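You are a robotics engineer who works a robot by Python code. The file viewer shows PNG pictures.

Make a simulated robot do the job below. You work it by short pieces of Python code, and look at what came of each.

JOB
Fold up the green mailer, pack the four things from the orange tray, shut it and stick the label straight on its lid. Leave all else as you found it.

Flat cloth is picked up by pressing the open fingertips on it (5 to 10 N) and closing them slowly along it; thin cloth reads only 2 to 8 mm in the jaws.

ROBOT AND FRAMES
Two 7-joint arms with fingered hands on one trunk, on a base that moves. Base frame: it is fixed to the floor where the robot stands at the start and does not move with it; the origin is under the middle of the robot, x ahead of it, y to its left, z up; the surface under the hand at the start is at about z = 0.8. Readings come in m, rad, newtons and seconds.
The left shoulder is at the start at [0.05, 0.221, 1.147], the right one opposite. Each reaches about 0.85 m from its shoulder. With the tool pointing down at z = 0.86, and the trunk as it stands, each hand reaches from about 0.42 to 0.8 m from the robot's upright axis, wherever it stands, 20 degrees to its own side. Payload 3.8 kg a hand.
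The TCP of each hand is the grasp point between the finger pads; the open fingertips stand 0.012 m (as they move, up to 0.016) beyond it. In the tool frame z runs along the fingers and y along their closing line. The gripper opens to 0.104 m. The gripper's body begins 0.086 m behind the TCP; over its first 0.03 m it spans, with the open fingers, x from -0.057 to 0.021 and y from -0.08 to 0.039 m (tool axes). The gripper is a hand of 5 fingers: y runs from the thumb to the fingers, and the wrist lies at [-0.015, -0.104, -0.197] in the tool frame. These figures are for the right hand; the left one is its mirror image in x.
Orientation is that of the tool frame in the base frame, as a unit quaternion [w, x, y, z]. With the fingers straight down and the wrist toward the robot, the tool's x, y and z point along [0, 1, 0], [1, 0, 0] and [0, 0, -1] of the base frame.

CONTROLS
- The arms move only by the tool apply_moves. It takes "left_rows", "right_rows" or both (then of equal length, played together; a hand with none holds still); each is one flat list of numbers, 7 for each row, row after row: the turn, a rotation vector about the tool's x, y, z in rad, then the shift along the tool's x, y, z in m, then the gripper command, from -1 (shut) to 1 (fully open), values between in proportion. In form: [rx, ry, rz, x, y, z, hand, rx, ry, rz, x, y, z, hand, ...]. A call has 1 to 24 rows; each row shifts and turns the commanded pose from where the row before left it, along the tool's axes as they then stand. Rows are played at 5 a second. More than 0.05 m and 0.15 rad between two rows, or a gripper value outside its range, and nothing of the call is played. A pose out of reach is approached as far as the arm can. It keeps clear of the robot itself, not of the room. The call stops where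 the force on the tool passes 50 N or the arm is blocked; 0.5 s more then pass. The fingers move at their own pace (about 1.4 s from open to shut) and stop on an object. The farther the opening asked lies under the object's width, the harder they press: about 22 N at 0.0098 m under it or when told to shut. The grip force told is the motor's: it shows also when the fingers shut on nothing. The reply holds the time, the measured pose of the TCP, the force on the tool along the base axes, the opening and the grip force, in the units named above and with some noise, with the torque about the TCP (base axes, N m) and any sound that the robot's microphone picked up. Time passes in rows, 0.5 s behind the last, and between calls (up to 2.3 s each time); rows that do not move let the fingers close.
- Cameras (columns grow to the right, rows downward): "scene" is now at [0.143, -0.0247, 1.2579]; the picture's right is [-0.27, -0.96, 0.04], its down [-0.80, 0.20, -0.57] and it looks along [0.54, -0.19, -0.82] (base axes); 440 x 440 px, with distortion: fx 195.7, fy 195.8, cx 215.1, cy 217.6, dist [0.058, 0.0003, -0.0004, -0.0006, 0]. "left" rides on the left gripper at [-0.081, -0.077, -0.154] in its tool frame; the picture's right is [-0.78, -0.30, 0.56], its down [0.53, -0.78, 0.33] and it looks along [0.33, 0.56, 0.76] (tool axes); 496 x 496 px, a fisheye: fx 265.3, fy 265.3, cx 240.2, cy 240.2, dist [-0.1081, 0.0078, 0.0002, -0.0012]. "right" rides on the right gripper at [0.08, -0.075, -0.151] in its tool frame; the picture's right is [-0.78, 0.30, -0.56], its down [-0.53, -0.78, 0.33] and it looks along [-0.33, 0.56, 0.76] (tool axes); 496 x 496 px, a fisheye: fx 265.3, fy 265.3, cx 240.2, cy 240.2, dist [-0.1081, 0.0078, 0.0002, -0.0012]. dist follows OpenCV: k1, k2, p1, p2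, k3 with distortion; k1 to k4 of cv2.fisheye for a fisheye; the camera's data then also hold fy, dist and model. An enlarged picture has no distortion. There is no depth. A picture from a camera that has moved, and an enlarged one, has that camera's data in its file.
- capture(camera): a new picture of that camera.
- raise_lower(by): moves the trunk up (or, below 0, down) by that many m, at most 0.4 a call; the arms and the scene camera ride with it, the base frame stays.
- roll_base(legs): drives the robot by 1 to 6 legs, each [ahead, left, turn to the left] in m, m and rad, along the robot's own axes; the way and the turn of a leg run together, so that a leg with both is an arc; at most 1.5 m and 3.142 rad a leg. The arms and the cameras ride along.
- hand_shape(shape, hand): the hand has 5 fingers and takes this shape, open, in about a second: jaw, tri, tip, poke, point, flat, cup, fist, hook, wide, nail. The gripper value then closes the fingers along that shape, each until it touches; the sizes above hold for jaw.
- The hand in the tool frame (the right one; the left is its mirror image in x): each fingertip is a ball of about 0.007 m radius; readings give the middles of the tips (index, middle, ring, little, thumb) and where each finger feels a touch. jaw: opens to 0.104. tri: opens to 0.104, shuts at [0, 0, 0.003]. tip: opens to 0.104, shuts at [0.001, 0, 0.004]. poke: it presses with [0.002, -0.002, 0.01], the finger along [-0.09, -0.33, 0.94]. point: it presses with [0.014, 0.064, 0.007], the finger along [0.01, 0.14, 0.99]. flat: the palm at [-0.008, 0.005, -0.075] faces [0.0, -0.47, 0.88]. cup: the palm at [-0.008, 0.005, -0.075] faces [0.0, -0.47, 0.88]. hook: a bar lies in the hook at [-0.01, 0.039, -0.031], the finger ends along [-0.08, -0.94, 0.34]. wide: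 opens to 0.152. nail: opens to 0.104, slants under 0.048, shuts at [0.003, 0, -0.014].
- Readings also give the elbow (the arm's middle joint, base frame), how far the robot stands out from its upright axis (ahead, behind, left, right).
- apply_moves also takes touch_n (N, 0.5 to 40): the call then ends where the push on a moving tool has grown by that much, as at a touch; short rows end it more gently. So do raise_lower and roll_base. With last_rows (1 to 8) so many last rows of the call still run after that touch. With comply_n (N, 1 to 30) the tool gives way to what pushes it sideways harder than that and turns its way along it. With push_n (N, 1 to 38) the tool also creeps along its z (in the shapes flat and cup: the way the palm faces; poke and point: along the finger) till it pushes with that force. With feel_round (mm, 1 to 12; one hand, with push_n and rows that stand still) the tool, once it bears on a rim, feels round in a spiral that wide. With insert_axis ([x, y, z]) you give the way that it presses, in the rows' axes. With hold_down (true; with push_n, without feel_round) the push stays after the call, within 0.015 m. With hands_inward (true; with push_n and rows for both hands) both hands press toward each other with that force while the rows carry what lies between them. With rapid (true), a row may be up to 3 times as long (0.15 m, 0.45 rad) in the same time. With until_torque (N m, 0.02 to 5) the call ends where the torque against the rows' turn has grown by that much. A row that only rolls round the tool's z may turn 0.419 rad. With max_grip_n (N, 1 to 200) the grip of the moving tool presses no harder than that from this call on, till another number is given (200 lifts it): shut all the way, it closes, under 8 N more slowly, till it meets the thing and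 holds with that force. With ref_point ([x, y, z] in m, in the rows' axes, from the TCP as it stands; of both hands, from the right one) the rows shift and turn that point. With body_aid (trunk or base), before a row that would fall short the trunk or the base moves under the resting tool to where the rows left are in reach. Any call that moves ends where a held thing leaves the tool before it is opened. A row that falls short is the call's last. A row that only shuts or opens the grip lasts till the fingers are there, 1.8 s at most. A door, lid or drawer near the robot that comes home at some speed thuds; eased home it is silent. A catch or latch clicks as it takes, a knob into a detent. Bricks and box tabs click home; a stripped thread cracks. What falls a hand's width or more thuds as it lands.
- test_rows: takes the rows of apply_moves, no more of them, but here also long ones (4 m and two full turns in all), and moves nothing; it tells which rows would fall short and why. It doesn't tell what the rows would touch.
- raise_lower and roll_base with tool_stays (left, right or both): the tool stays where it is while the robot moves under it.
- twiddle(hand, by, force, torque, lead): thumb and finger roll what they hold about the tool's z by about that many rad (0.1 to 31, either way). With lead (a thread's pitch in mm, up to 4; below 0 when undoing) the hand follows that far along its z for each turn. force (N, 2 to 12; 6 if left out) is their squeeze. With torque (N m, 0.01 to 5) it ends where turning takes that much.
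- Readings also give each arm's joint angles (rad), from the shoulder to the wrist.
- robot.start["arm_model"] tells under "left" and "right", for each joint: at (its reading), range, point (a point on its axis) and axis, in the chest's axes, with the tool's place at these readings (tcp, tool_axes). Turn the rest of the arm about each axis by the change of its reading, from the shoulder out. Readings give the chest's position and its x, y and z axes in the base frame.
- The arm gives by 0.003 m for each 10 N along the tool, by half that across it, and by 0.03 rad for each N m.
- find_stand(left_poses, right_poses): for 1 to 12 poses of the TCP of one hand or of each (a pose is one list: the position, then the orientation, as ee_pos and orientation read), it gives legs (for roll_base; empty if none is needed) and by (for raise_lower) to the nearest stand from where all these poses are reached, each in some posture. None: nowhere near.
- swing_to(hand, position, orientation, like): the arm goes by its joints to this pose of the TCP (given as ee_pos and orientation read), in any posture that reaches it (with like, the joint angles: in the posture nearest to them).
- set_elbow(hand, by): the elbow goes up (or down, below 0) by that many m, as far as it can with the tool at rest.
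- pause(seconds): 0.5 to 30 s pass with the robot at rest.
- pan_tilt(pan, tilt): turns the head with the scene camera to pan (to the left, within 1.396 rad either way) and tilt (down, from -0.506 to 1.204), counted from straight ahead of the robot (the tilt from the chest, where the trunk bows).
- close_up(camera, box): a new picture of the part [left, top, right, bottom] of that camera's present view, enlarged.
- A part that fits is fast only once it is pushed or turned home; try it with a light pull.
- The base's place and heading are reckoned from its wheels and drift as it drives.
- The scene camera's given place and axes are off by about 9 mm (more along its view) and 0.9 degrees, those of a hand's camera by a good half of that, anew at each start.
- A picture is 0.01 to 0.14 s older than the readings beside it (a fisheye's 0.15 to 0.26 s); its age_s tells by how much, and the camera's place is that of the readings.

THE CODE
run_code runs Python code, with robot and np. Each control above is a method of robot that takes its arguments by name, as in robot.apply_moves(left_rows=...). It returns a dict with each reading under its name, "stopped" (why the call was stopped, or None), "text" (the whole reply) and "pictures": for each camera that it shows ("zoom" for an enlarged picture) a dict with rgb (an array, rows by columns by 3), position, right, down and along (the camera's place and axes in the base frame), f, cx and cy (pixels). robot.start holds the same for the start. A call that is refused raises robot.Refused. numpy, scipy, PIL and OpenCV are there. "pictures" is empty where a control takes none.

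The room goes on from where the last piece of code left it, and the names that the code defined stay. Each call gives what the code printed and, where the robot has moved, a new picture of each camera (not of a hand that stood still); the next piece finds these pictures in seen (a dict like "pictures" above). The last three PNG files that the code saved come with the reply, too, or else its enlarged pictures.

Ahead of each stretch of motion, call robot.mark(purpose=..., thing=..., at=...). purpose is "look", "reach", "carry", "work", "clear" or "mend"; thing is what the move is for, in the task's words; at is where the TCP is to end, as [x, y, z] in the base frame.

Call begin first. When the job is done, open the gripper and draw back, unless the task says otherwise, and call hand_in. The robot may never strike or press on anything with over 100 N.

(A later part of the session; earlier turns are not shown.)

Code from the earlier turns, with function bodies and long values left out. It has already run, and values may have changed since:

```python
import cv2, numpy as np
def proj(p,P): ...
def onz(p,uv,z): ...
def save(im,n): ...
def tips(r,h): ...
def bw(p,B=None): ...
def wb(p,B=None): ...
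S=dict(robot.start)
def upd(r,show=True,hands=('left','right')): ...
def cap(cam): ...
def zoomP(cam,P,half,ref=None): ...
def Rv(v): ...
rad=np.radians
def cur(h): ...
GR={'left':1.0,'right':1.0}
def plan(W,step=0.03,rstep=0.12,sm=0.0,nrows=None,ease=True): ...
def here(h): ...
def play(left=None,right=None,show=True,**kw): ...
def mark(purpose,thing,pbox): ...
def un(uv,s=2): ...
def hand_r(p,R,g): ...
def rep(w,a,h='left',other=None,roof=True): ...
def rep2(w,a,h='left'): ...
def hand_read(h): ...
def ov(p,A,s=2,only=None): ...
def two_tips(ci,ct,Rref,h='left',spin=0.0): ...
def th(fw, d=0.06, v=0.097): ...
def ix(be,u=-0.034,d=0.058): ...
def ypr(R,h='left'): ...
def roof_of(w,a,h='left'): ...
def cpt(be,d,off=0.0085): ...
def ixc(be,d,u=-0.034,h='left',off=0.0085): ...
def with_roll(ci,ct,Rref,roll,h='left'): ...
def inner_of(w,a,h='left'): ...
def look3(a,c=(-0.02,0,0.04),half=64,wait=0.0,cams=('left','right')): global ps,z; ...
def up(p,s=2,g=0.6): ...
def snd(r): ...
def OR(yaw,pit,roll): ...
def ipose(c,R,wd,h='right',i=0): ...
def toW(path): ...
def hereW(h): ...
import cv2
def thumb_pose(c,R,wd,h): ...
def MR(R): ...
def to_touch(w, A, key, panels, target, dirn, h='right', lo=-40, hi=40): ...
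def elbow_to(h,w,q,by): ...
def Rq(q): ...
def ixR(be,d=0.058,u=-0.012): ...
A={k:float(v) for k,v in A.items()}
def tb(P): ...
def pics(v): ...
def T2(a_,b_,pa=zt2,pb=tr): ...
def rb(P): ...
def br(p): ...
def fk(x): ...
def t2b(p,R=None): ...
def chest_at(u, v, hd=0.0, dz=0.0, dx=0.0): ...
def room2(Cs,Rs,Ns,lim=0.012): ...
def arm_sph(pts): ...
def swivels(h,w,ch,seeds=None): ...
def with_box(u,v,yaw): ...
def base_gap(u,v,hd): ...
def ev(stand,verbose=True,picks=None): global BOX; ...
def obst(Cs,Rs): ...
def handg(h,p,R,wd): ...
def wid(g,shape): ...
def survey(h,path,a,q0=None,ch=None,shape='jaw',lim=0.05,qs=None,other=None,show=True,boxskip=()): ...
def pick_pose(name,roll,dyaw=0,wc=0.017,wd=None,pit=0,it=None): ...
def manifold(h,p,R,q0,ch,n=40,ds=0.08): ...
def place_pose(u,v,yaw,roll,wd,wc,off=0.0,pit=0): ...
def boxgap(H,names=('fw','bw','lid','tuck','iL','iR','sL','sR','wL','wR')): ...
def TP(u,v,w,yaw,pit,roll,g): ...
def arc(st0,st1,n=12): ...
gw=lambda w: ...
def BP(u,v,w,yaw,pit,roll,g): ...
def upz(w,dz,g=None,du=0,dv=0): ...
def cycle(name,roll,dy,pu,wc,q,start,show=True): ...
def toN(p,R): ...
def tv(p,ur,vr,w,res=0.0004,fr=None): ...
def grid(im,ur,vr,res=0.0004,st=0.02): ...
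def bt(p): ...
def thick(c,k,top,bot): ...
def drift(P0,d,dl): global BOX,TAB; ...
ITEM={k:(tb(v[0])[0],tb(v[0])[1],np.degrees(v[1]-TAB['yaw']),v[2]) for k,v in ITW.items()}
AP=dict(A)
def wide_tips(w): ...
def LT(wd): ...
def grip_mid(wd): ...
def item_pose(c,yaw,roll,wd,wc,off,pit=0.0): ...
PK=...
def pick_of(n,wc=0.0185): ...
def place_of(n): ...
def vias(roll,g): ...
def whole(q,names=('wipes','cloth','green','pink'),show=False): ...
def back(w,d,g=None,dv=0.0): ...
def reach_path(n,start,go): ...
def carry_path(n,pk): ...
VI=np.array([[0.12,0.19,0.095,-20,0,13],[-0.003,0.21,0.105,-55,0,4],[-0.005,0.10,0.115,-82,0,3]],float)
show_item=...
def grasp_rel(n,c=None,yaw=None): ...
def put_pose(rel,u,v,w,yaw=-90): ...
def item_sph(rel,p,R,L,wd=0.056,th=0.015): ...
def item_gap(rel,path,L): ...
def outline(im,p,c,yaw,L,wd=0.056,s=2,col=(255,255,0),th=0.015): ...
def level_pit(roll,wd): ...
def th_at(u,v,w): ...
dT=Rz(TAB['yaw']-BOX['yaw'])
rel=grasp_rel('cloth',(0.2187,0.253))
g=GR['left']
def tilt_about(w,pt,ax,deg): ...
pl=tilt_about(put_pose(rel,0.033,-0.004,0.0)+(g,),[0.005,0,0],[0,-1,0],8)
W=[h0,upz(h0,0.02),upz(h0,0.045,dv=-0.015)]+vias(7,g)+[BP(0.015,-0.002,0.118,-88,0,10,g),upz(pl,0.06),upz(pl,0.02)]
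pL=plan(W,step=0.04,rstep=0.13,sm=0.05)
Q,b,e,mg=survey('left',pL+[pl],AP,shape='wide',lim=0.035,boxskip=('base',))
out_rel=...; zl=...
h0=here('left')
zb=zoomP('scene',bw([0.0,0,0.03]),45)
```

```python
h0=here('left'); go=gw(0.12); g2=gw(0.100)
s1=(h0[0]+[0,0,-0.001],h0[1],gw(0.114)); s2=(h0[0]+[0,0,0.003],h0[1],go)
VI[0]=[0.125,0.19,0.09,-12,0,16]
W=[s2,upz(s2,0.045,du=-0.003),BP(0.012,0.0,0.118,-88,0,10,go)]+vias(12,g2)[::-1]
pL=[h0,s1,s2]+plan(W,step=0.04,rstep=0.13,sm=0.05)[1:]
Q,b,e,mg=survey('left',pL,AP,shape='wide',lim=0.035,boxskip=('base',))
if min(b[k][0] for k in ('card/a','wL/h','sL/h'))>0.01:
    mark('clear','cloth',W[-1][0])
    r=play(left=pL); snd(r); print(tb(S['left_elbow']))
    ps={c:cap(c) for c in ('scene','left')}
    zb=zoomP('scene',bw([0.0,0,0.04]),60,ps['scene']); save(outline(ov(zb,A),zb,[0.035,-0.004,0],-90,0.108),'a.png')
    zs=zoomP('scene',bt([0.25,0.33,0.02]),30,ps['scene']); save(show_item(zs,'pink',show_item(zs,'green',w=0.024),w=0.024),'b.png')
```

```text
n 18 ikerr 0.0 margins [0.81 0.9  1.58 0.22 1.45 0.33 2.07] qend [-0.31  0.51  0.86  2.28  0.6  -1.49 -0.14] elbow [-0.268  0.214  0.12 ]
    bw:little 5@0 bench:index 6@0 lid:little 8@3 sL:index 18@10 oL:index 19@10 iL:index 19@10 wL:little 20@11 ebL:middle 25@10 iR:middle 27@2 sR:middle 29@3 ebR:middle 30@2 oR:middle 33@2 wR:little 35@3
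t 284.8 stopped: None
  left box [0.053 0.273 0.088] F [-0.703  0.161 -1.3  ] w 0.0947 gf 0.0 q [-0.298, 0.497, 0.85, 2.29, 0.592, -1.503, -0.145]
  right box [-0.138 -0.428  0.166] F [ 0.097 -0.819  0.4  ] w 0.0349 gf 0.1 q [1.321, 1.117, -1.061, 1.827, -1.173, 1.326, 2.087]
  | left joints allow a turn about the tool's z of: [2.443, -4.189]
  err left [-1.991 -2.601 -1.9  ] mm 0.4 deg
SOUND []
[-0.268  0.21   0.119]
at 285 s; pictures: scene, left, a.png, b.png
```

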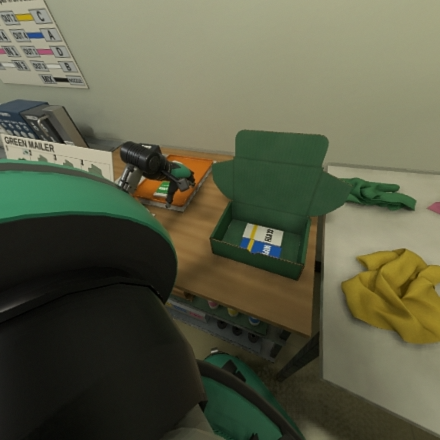

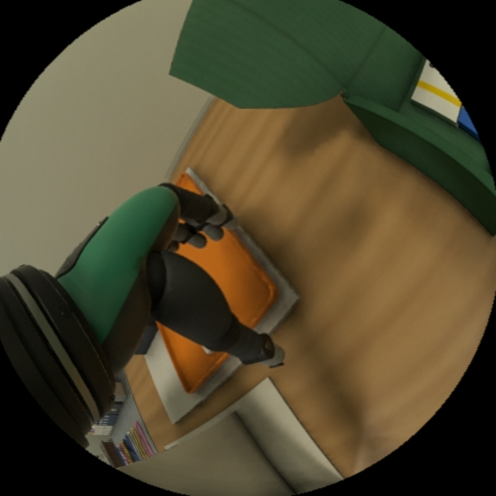

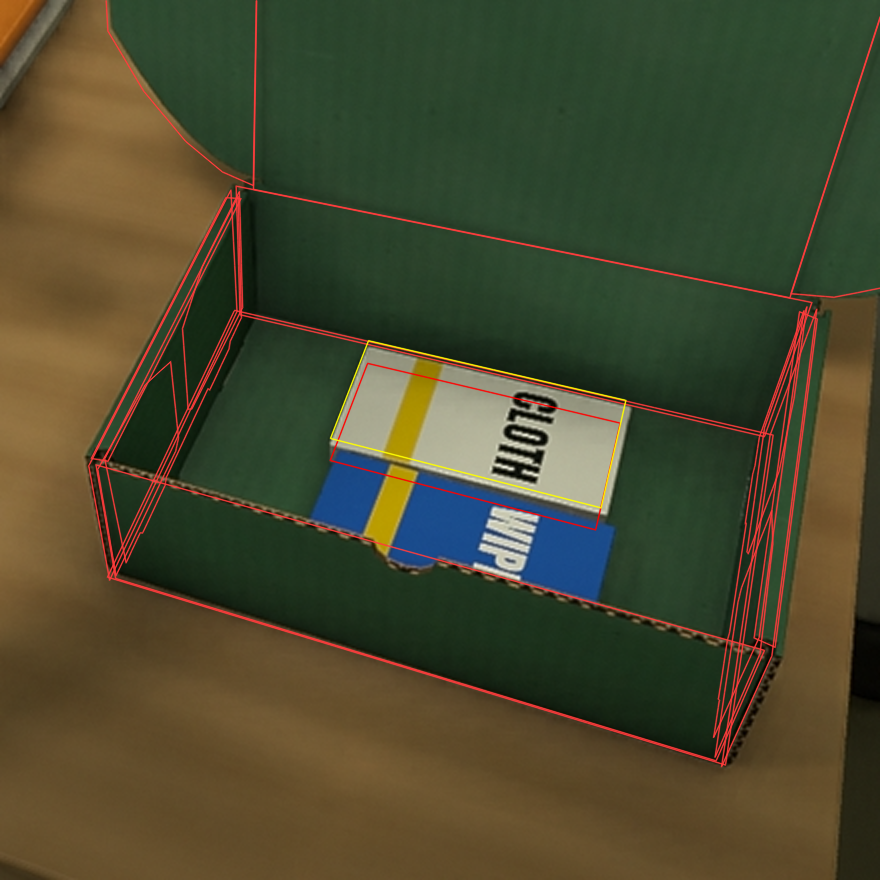

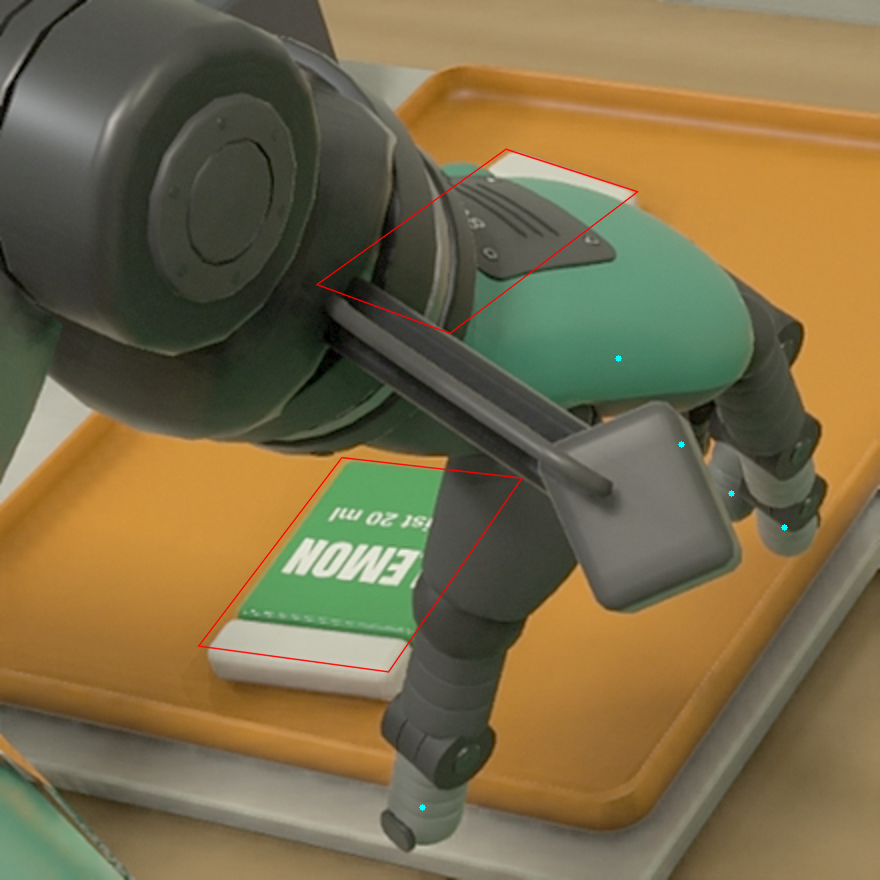

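```python
n='green'; L=0.083; ITEM[n]=(0.1955,0.3215,6.5,L)
PK[n].update(roll=20,off=0.004); PK[n]['pit']=level_pit(20,L); go=GR['left']
pk=pick_of(n,0.0205); pk=(pk[0]+dT@[0.004,0,0],pk[1],go); hv=back(pk,0.022)
mark('reach','green lemon bottle',pk[0])
r=robot.set_elbow(hand='left',by=-0.065); upd(r,False); print(tb(S['left_elbow']),S['left_joint angles'])
pL=plan([here('left'),back(pk,0.04,dv=-0.025),hv],step=0.035,rstep=0.12,sm=0.04)
Q,b,e,_=survey('left',pL+[pk],AP,shape='wide',lim=0.045)
if min(b['card/a'][0],b['card/h'][0],b['bench/a'][0])>0.018:
    r=play(left=pL); print(tb(tips(S,'left')),S['left_gripper_width'],tb(S['left_elbow']))
    ps={c:cap(c) for c in ('scene','left')}
    zl=zoomP('left',bt([ITEM[n][0],ITEM[n][1],0.02]),100,ps['left']); save(show_item(zl,n,w=0.025,wd=0.054),'a.png')
```

```text
[-0.219  0.098  0.065] [0.086, 0.183, 0.887, 2.29, 0.326, -1.695, -0.539]
  n 7 ikerr 0.0 margins [1.24 0.58 1.66 0.23 2.54 0.31 2.46] qend [ 0.2   0.33  0.91  1.77  0.1  -1.32 -0.43] elbow [-0.176  0.12   0.081]
    bench:index 10@7 card:forearm 32@6 wL:cam 39@4 card:wrist 39@6 bench:elbow 39@4
t 287.4 stopped: None
  left box [0.133 0.392 0.045] F [-0.071  0.187  0.7  ] w 0.0947 gf 0.1 q [0.176, 0.38, 0.876, 1.815, 0.126, -1.379, -0.374]
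  right box [-0.138 -0.426  0.167] F [ 0.326  0.551 -0.7  ] w 0.0349 gf 0.1 q [1.321, 1.117, -1.061, 1.827, -1.173, 1.326, 2.087]
  | left joints allow a turn about the tool's z of: [2.967, -3.316]
  err left [-0.211  0.305  0.358] mm 0.2 deg
[[0.257 0.309 0.042]
 [0.256 0.325 0.047]
 [0.255 0.339 0.056]
 [0.251 0.348 0.079]
 [0.143 0.302 0.041]] 0.0947 [-0.176  0.135  0.086]
at 287 s; pictures: scene, left, a.png
```

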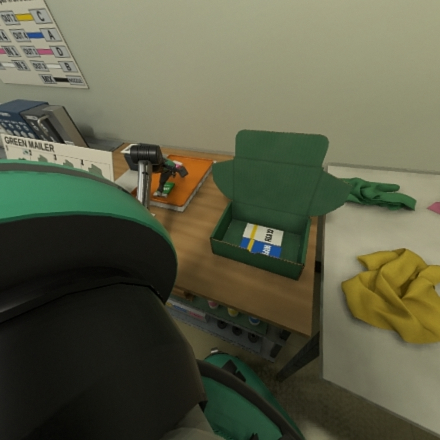

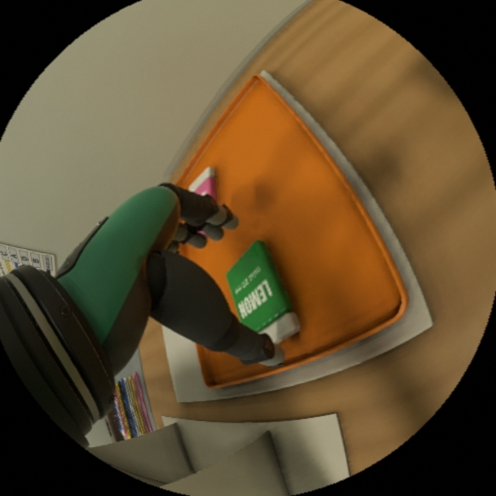

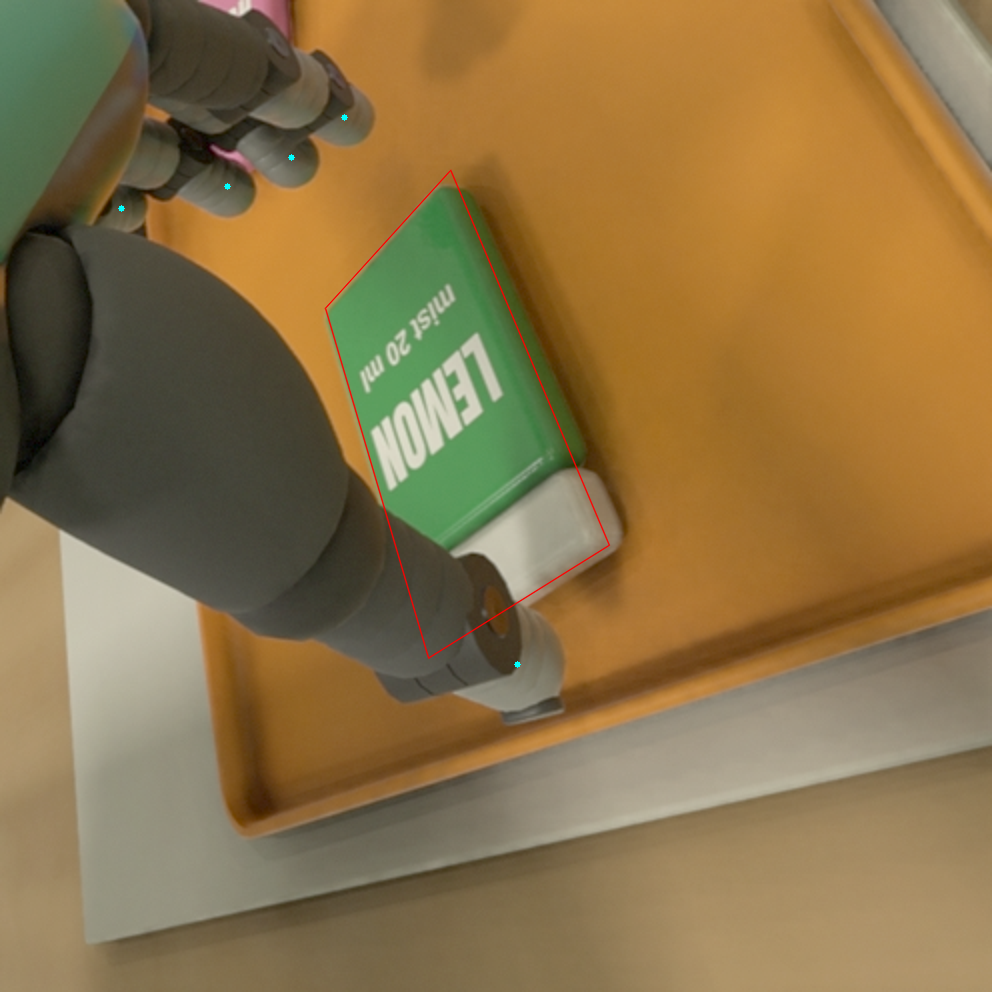

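```python
fr_=tb(onz(zl,un((560,580)),0.822)).ravel(); rm_=tb(onz(zl,un((600,702)),0.823)).ravel(); print(fr_,rm_)
h0=here('left'); t0=tb(tips(S,'left'))[4]
ut=max(rm_[0]+0.0105,fr_[0]-0.009); print(ut)
p2=plan([h0,th_at(ut-0.001,0.3085,0.029),th_at(ut,0.3105,0.023),th_at(ut,0.3105,0.015)],step=0.005,ease=False)
r=play(left=p2,touch_n=2.5); print(tb(tips(S,'left')),S['left_gripper_width'],r.get('left_touch'))
zl=zoomP('left',bt([ITEM[n][0],ITEM[n][1],0.02]),100); save(show_item(zl,n,w=0.025,wd=0.054),'a.png')
```

```text
[0.156 0.306 0.022] [0.136 0.304 0.023]
0.1466777804746779
t 289.4 stopped: stopped in row 6 (left hand): the force on the tool changed by as much as was asked; the commanded pose now lies on the row's line, as far along as the tool got
  left box [0.136 0.402 0.024] F [0.432 0.271 0.6  ] w 0.0947 gf 0.0 q [0.166, 0.374, 0.881, 1.754, 0.131, -1.307, -0.386]
  right box [-0.138 -0.426  0.167] F [ 0.477  0.716 -0.7  ] w 0.0349 gf 0.1 q [1.321, 1.117, -1.061, 1.827, -1.173, 1.326, 2.087]
  | left_touch: [-, -, -, -, [-0.0029, -0.0575, 0.0094]]
  | left joints allow a turn about the tool's z of: [2.269, -2.967]
  | stopped in row 6 (left hand): the force on the tool changed by as much as was asked; the commanded pose now lies on the row's line, as far along as the tool got
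  err left [0.014 1.276 4.742] mm 0.0 deg
[[0.26  0.319 0.021]
 [0.259 0.335 0.025]
 [0.259 0.349 0.035]
 [0.254 0.358 0.057]
 [0.147 0.312 0.02 ]] 0.0947 [None, None, None, None, [-0.0029, -0.0575, 0.0094]]
at 289 s; pictures: scene, left, a.png
```

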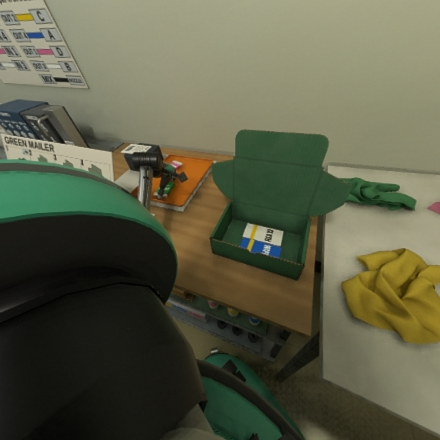

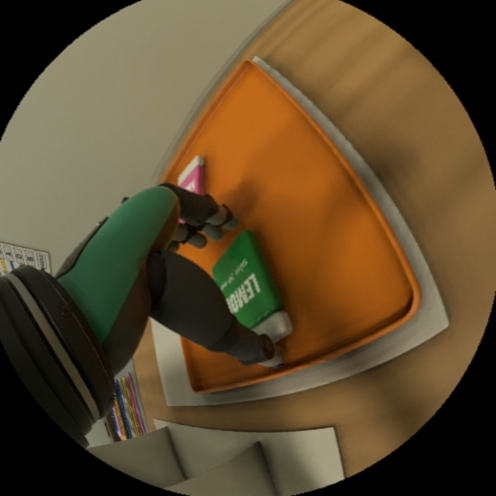

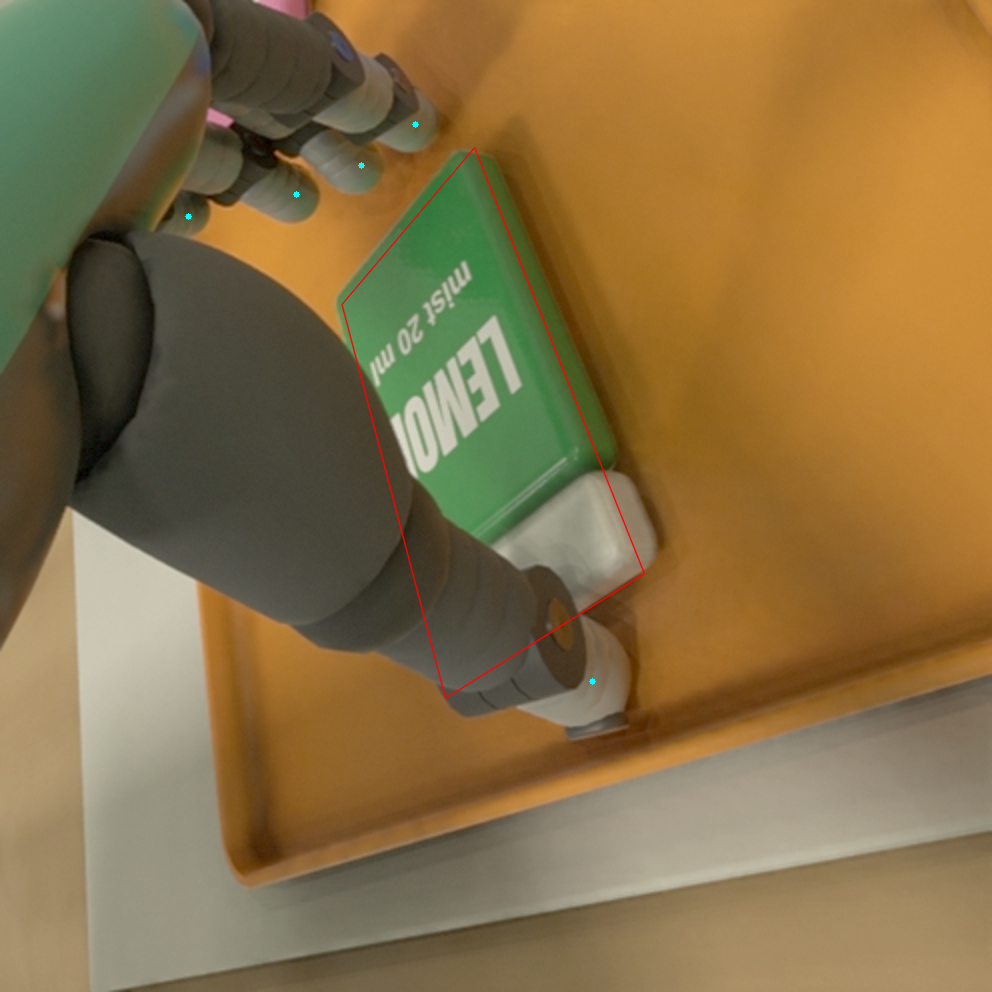

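```python
h0=here('left'); pk=(h0[0]+dT@[-0.005,-0.0006,0.0008],h0[1])
pL=[h0,(h0[0]+dT@[-0.001,0,0.0008],h0[1],gw(0.092)),pk+(gw(0.083),),pk+(gw(0.075),),pk+(gw(0.075),),pk+(gw(0.075),)]
r=play(left=pL,max_grip_n=10); snd(r); print(tb(tips(S,'left')),S['left_gripper_width'],S['left_fingertips'])
zl=zoomP('left',bt([ITEM[n][0],ITEM[n][1],0.02]),100); save(show_item(zl,n,w=0.025,wd=0.054),'a.png')
```

```text
t 290.8 stopped: None
  left box [0.131 0.4   0.026] F [-1.406  0.322  3.6  ] w 0.0884 gf 9.9 q [0.155, 0.367, 0.888, 1.775, 0.133, -1.321, -0.387]
  right box [-0.138 -0.427  0.167] F [ 0.155 -0.69  -0.4  ] w 0.0349 gf 0.1 q [1.321, 1.117, -1.061, 1.827, -1.173, 1.326, 2.087]
  | left_mean force: [-0.63, -0.51, 2.68]
  | left_touch: [[-0.0063, 0.045, 0.0009], [0.0102, 0.0451, 0.005], -, -, [0.0, -0.0455, 0.0052]]
  | right_mean force: [0.18, 0.32, -0.05]
  | left joints allow a turn about the tool's z of: [2.618, -3.316]
  err left [ 0.406 -1.448  2.1  ] mm 0.5 deg
SOUND []
[[0.248 0.317 0.022]
 [0.249 0.334 0.027]
 [0.244 0.346 0.037]
 [0.242 0.356 0.057]
 [0.152 0.313 0.022]] 0.0884 [[-0.0057, 0.0487, 0.0041], [0.0114, 0.0509, 0.0051], [0.0267, 0.0479, 0.0001], [0.0433, 0.0478, -0.0156], [0.0019, -0.0474, 0.0044]]
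at 291 s; pictures: scene, left, a.png
```

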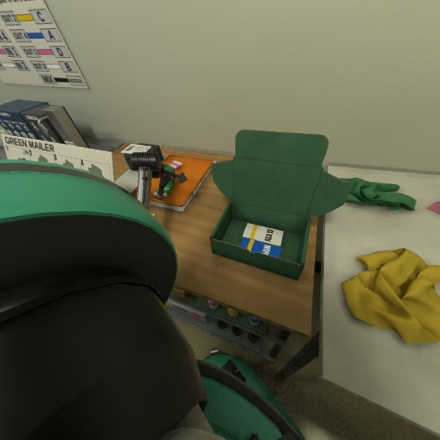

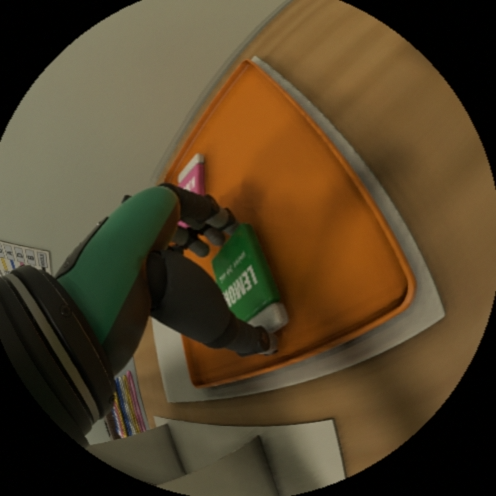

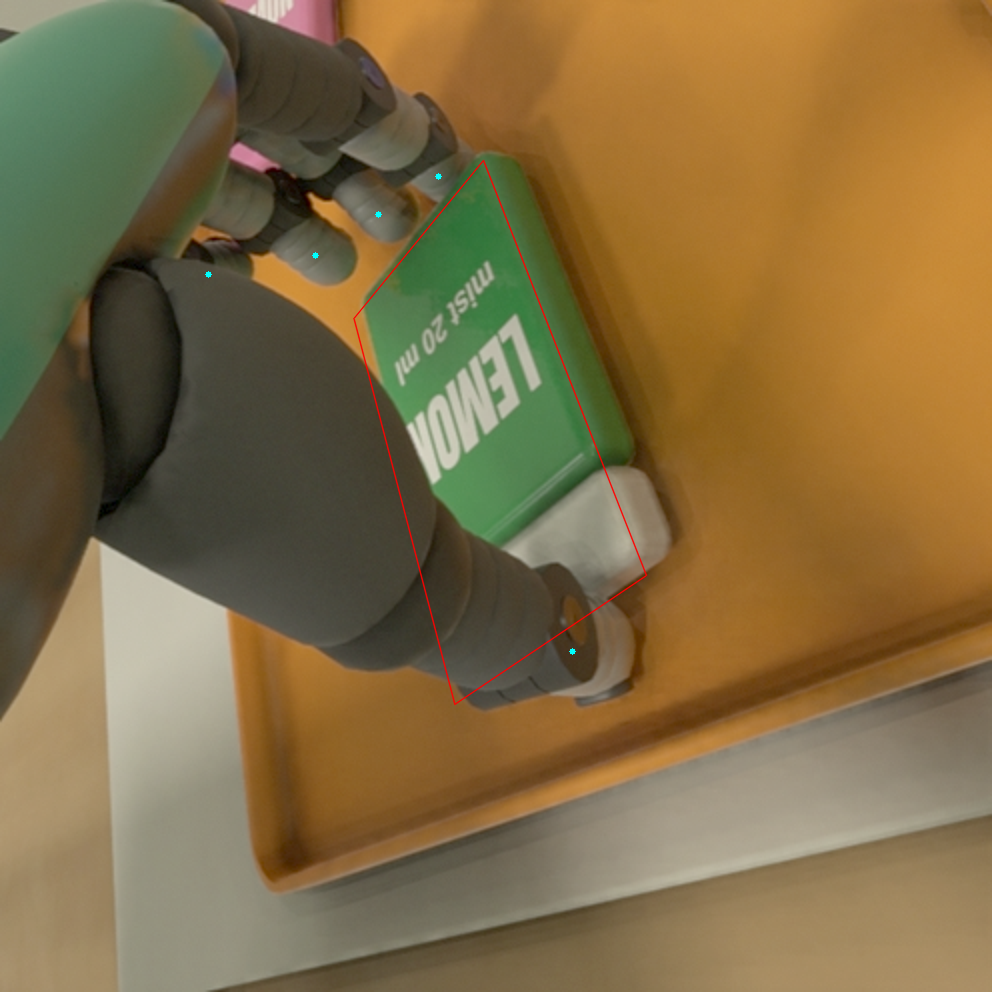

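```python
rel=grasp_rel('green',(0.200,0.3185),7.0); g=GR['left']
pl=put_pose(rel,0.036,-0.004,0.015)+(g,); h0=here('left'); h0=(h0[0]+[0,0.001,-0.002],h0[1],g)
VI[0]=[0.125,0.19,0.095,-18,0,13]
W=[h0,upz(h0,0.018),upz(h0,0.045,dv=-0.04)]+vias(7,g)+[BP(0.018,-0.002,0.12,-88,0,12,g),upz(pl,0.055,du=-0.002),upz(pl,0.012)]
pL=plan(W,step=0.04,rstep=0.13,sm=0.05)
Q,b,e,mg=survey('left',pL+[pl],AP,shape='wide',lim=0.035,boxskip=('base',)); item_gap(rel,pL,0.085)
if min(b[k][0] for k in ('card/a','wL/h','sL/h'))>0.012 and min(b[k][0] for k in ('bw/h','lid/h'))>0.004:
    mark('carry','green lemon bottle',pl[0])
    r=play(left=pL); snd(r); print(tb(S['left_elbow']))
    ps={c:cap(c) for c in ('scene','left')}
    zl=zoomP('left',bw([0.02,0,0.03]),130,ps['left']); save(out_rel(ov(zl,A),zl,rel,0.085,0.054),'a.png')
    zb=zoomP('scene',bw([0.0,0,0.05]),50,ps['scene']); save(out_rel(ov(zb,A),zb,rel,0.085,0.054),'b.png')
```

```text
n 20 ikerr 0.1 margins [1.16 0.66 1.58 0.25 1.69 0.   1.84] qend [ 0.    0.32  0.28  2.19  0.88 -1.52 -1.16] elbow [-0.224  0.123  0.072]
    bw:little 3@20 lid:little 5@19 bench:index 9@0 sL:index 18@12 iL:index 19@12 oL:index 19@12 wL:middle 25@9 ebL:middle 27@12 card:forearm 32@1
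   item: bw 12@19 iL 13@13 oL 15@13 sL 12@13 lid 21@18
at 291 s; pictures: none, as the robot has not moved
```

```python
pl=put_pose(rel,0.032,-0.004,0.015)+(g,); VI[2][2]=0.121; VI[1][2]=0.11
W=[h0,upz(h0,0.018),upz(h0,0.045,dv=-0.04)]+vias(7,g)+[BP(0.016,-0.002,0.122,-88,0,12,g),upz(pl,0.055,du=-0.002),upz(pl,0.012)]
pL=plan(W,step=0.04,rstep=0.13,sm=0.05)
Q,b,e,mg=survey('left',pL+[pl],AP,shape='wide',lim=0.035,boxskip=('base',)); item_gap(rel,pL,0.085)
if min(b[k][0] for k in ('card/a','wL/h','sL/h'))>0.012 and min(b[k][0] for k in ('bw/h','lid/h'))>0.004:
    mark('carry','green lemon bottle',pl[0])
    r=play(left=pL); snd(r); print(tb(S['left_elbow']))
    ps={c:cap(c) for c in ('scene','left')}
    zl=zoomP('left',bw([0.02,0,0.03]),130,ps['left']); save(out_rel(ov(zl,A),zl,rel,0.085,0.054),'a.png')
    zb=zoomP('scene',bw([0.0,0,0.05]),50,ps['scene']); save(out_rel(ov(zb,A),zb,rel,0.085,0.054),'b.png')
```

```text
n 20 ikerr 0.0 margins [1.14 0.66 1.58 0.24 1.67 0.   1.86] qend [-0.01  0.33  0.28  2.2   0.89 -1.5  -1.14] elbow [-0.227  0.129  0.074]
    bw:little 7@20 lid:little 9@19 bench:index 9@0 sL:index 23@12 iL:index 24@12 oL:index 24@12 wL:middle 25@9 ebL:middle 32@12 card:forearm 32@1
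   item: bw 16@19 iL 19@13 oL 20@13 sL 18@13 lid 24@18
t 295.1 stopped: None
  left box [ 0.03  -0.005  0.039] F [-0.055 -0.983  0.1  ] w 0.0833 gf 9.4 q [-0.093, 0.686, 0.195, 2.229, 1.063, -1.264, -0.935]
  right box [-0.137 -0.427  0.167] F [ 0.106 -0.281 -0.2  ] w 0.0349 gf 0.1 q [1.321, 1.117, -1.059, 1.827, -1.171, 1.326, 2.087]
  | left_touch: [[-0.0062, 0.0448, 0.0025], [0.0102, 0.0453, 0.0049], -, -, [-0.0001, -0.0406, 0.0033]]
  | left joints allow a turn about the tool's z of: [3.491, -1.222]
  err left [ 0.985 -1.76  -1.   ] mm 0.2 deg
SOUND []
[-0.201  0.21   0.123]
at 295 s; pictures: scene, left, a.png, b.png
```

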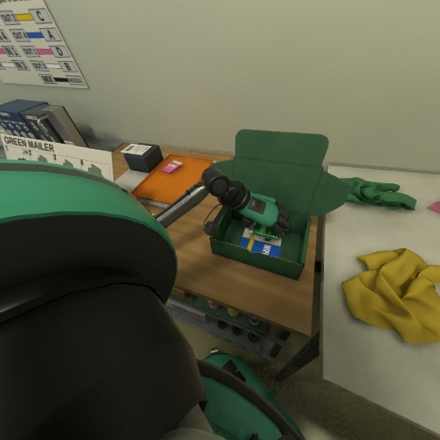

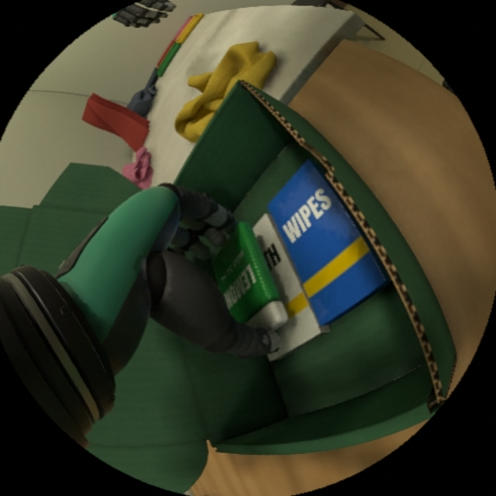

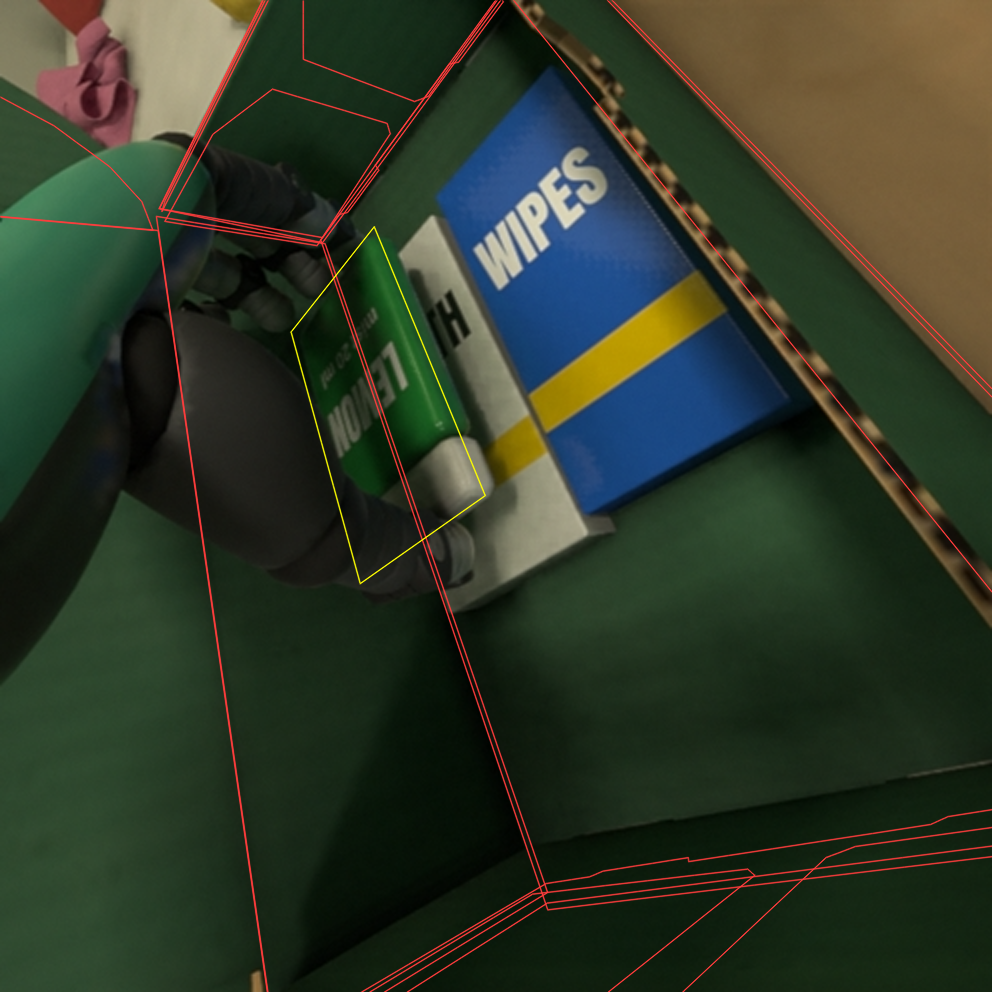

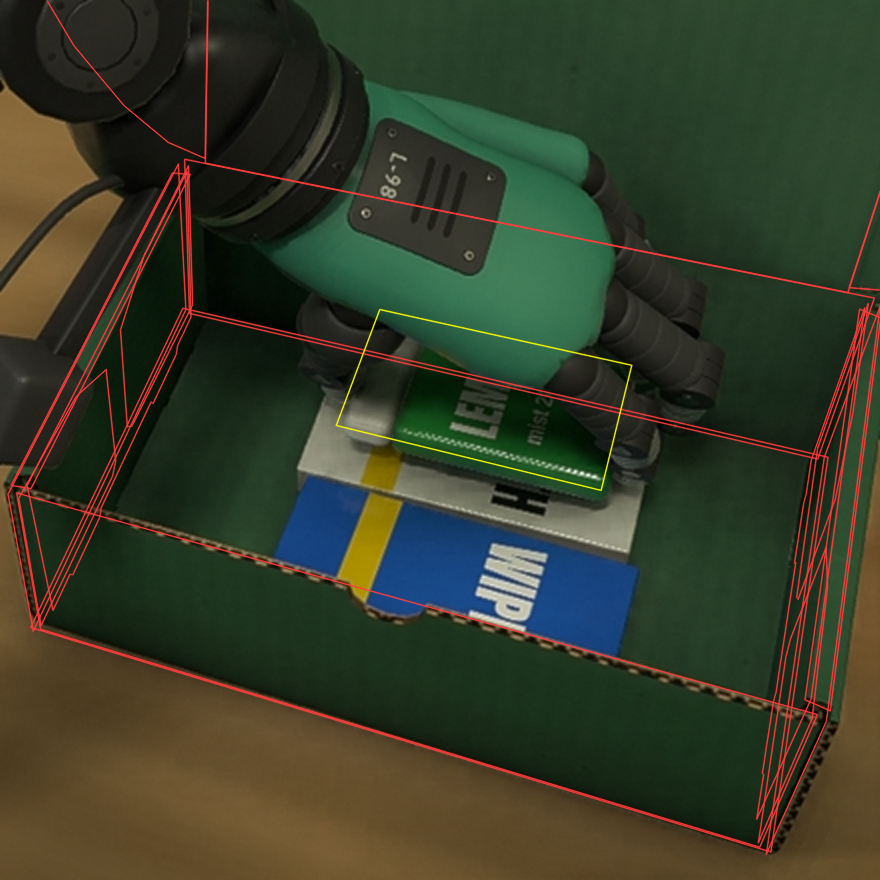

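```python
h0=here('left')
r=play(left=plan([h0,upz(h0,-0.016,dv=0.003)],step=0.005,ease=False),touch_n=2.5); print(wb(tips(S,'left')))
if r['stopped'] and 'force on the tool changed' in r['stopped'] and cur('left')[0][2]<0.036:
    h0=here('left'); go=gw(0.102)
    s1=(h0[0]+[0,0,0.0005],h0[1],gw(0.094)); s2=(h0[0]+[0,0,0.003],h0[1],go)
    VI[0]=[0.125,0.19,0.09,-12,0,16]
    W=[s2,upz(s2,0.04,du=-0.003),BP(0.012,0.0,0.122,-88,0,12,go)]+vias(12,go)[::-1]
    pL=[h0,s1,s2]+plan(W,step=0.04,rstep=0.13,sm=0.05)[1:]
    Q,b,e,mg=survey('left',pL,AP,shape='wide',lim=0.035,boxskip=('base',))
    if min(b[k][0] for k in ('card/a','wL/h','sL/h'))>0.01:
        mark('clear','green lemon bottle',W[-1][0])
        r=play(left=pL); snd(r); print(tb(S['left_elbow']))
ps={c:cap(c) for c in ('scene','left')}
zb=zoomP('scene',bw([0.0,0,0.04]),60,ps['scene']); save(outline(ov(zb,A),zb,[0.032,-0.004,0.015],-90,0.083,th=0.012),'a.png')
```

```text
t 296.6 stopped: stopped in row 4 (left hand): the force on the tool changed by as much as was asked; the commanded pose now lies on the row's line, as far along as the tool got
  left box [ 0.03  -0.002  0.028] F [0.922 0.671 1.3  ] w 0.0812 gf 9.8 q [-0.115, 0.677, 0.194, 2.21, 1.058, -1.234, -0.965]
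  right box [-0.138 -0.426  0.167] F [0.058 0.129 0.   ] w 0.0349 gf 0.0 q [1.321, 1.117, -1.059, 1.827, -1.171, 1.326, 2.087]
  | left_touch: [[-0.0061, 0.045, 0.0018], [0.0111, 0.0453, 0.0048], -, -, [0.0009, -0.0414, 0.004]]
  | left joints allow a turn about the tool's z of: [3.491, -1.222]
  | stopped in row 4 (left hand): the force on the tool changed by as much as was asked; the commanded pose now lies on the row's line, as far along as the tool got
  err left [0.058 0.231 4.8  ] mm 0.2 deg
[[ 0.026 -0.05   0.024]
 [ 0.04  -0.052  0.029]
 [ 0.054 -0.046  0.039]
 [ 0.066 -0.047  0.058]
 [ 0.033  0.045  0.025]]
  n 17 ikerr 0.0 margins [0.83 0.9  1.58 0.22 1.44 0.3  2.04] qend [-0.29  0.51  0.85  2.28  0.59 -1.5  -0.15] elbow [-0.267  0.211  0.117]
    bw:little 6@0 lid:little 10@3 bench:index 13@0 wL:little 20@10 sL:middle 23@9 iL:middle 24@9 oL:middle 25@9 ebL:middle 29@9 iR:middle 32@2 sR:middle 33@3
t 301.2 stopped: None
  left box [0.054 0.276 0.087] F [ 1.009 -0.687 -0.3  ] w 0.1044 gf 0.1 q [-0.29, 0.487, 0.857, 2.283, 0.593, -1.496, -0.171]
  right box [-0.138 -0.426  0.167] F [ 0.071 -0.187  0.5  ] w 0.0349 gf 0.0 q [1.319, 1.117, -1.061, 1.826, -1.173, 1.326, 2.087]
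  | left joints allow a turn about the tool's z of: [2.443, -4.189]
  err left [-0.795 -0.115 -2.5  ] mm 0.4 deg
SOUND []
[-0.27   0.207  0.116]
at 301 s; pictures: scene, left, a.png
```

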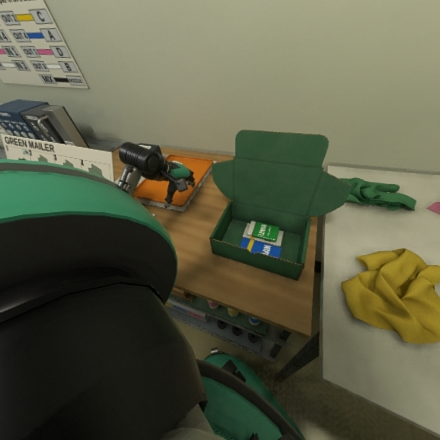

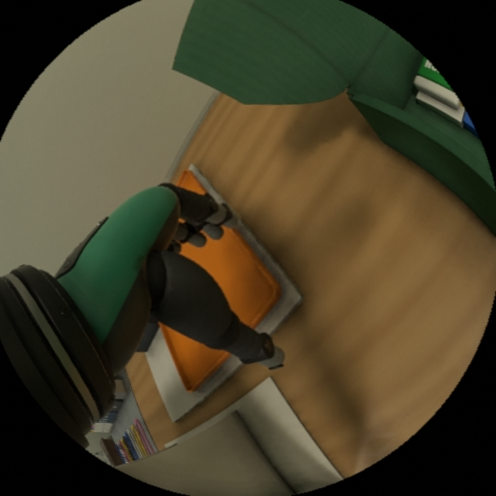

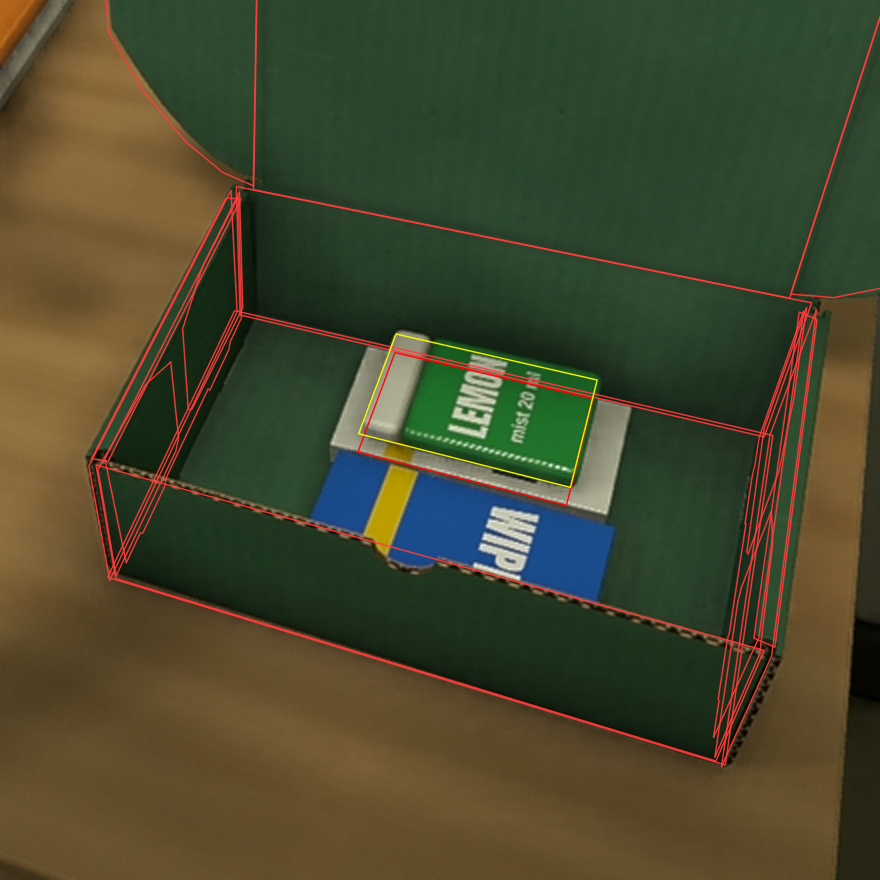

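```python
n='pink'; L=0.083; print(ITEM[n]); ITEM[n]=(0.3415,0.376,-11.4,L)
PK[n].update(roll=22,off=-0.002,dy=5); PK[n]['pit']=level_pit(22,L); go=GR['left']
pk=pick_of(n,0.019)+(go,); hv=back(pk,0.022)
mark('reach','pink lemon bottle',pk[0])
r=robot.set_elbow(hand='left',by=-0.065); upd(r,False); print(tb(S['left_elbow']),S['left_joint angles'])
pL=plan([here('left'),TP(0.21,0.24,0.075,-8,0,20,go),TP(0.30,0.30,0.06,-6,1,22,go),hv],step=0.04,rstep=0.12,sm=0.05)
Q,b,e,_=survey('left',pL+[pk],AP,shape='wide',lim=0.05)
if min(b['card/a'][0],b['card/h'][0],b['bench/a'][0])>0.022:
    r=play(left=pL); print(tb(tips(S,'left')),S['left_gripper_width'],tb(S['left_elbow']))
    ps={c:cap(c) for c in ('scene','left')}
    zl=zoomP('left',bt([ITEM[n][0],ITEM[n][1],0.02]),100,ps['left']); save(show_item(zl,n,w=0.024,wd=0.054),'a.png')
    zk=zoomP('scene',bt([0.35,0.53,0.07]),22,ps['scene']); save(up(zk),'b.png')
```

```text
(np.float64(0.34245188465259463), np.float64(0.377119939133399), np.float64(-11.430000000000005), 0.084)
[-0.219  0.093  0.066] [0.103, 0.173, 0.89, 2.285, 0.311, -1.695, -0.562]
  n 10 ikerr 0.1 margins [1.25 0.57 1.68 0.23 2.56 0.32 2.24] qend [ 0.65  0.73  0.7   0.89  0.27 -0.99 -0.76] elbow [-0.061  0.168  0.179]
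    bench:index 9@10 wL:cam 32@4 card:forearm 36@10 bench:elbow 38@3 block:little 43@10
t 304.7 stopped: None
  left box [0.273 0.451 0.045] F [-0.01  -0.538 -0.6  ] w 0.1044 gf 0.0 q [0.604, 0.754, 0.651, 0.986, 0.309, -1.059, -0.682]
  right box [-0.137 -0.426  0.167] F [-0.364  0.397  1.1  ] w 0.0349 gf 0.0 q [1.321, 1.117, -1.059, 1.827, -1.171, 1.326, 2.087]
  | left joints allow a turn about the tool's z of: [0.524, -1.745]
  err left [0.168 1.423 2.369] mm 0.5 deg
[[0.398 0.358 0.043]
 [0.399 0.373 0.048]
 [0.402 0.387 0.057]
 [0.396 0.395 0.078]
 [0.282 0.375 0.041]] 0.1044 [-0.066  0.177  0.18 ]
at 305 s; pictures: scene, left, a.png, b.png
```

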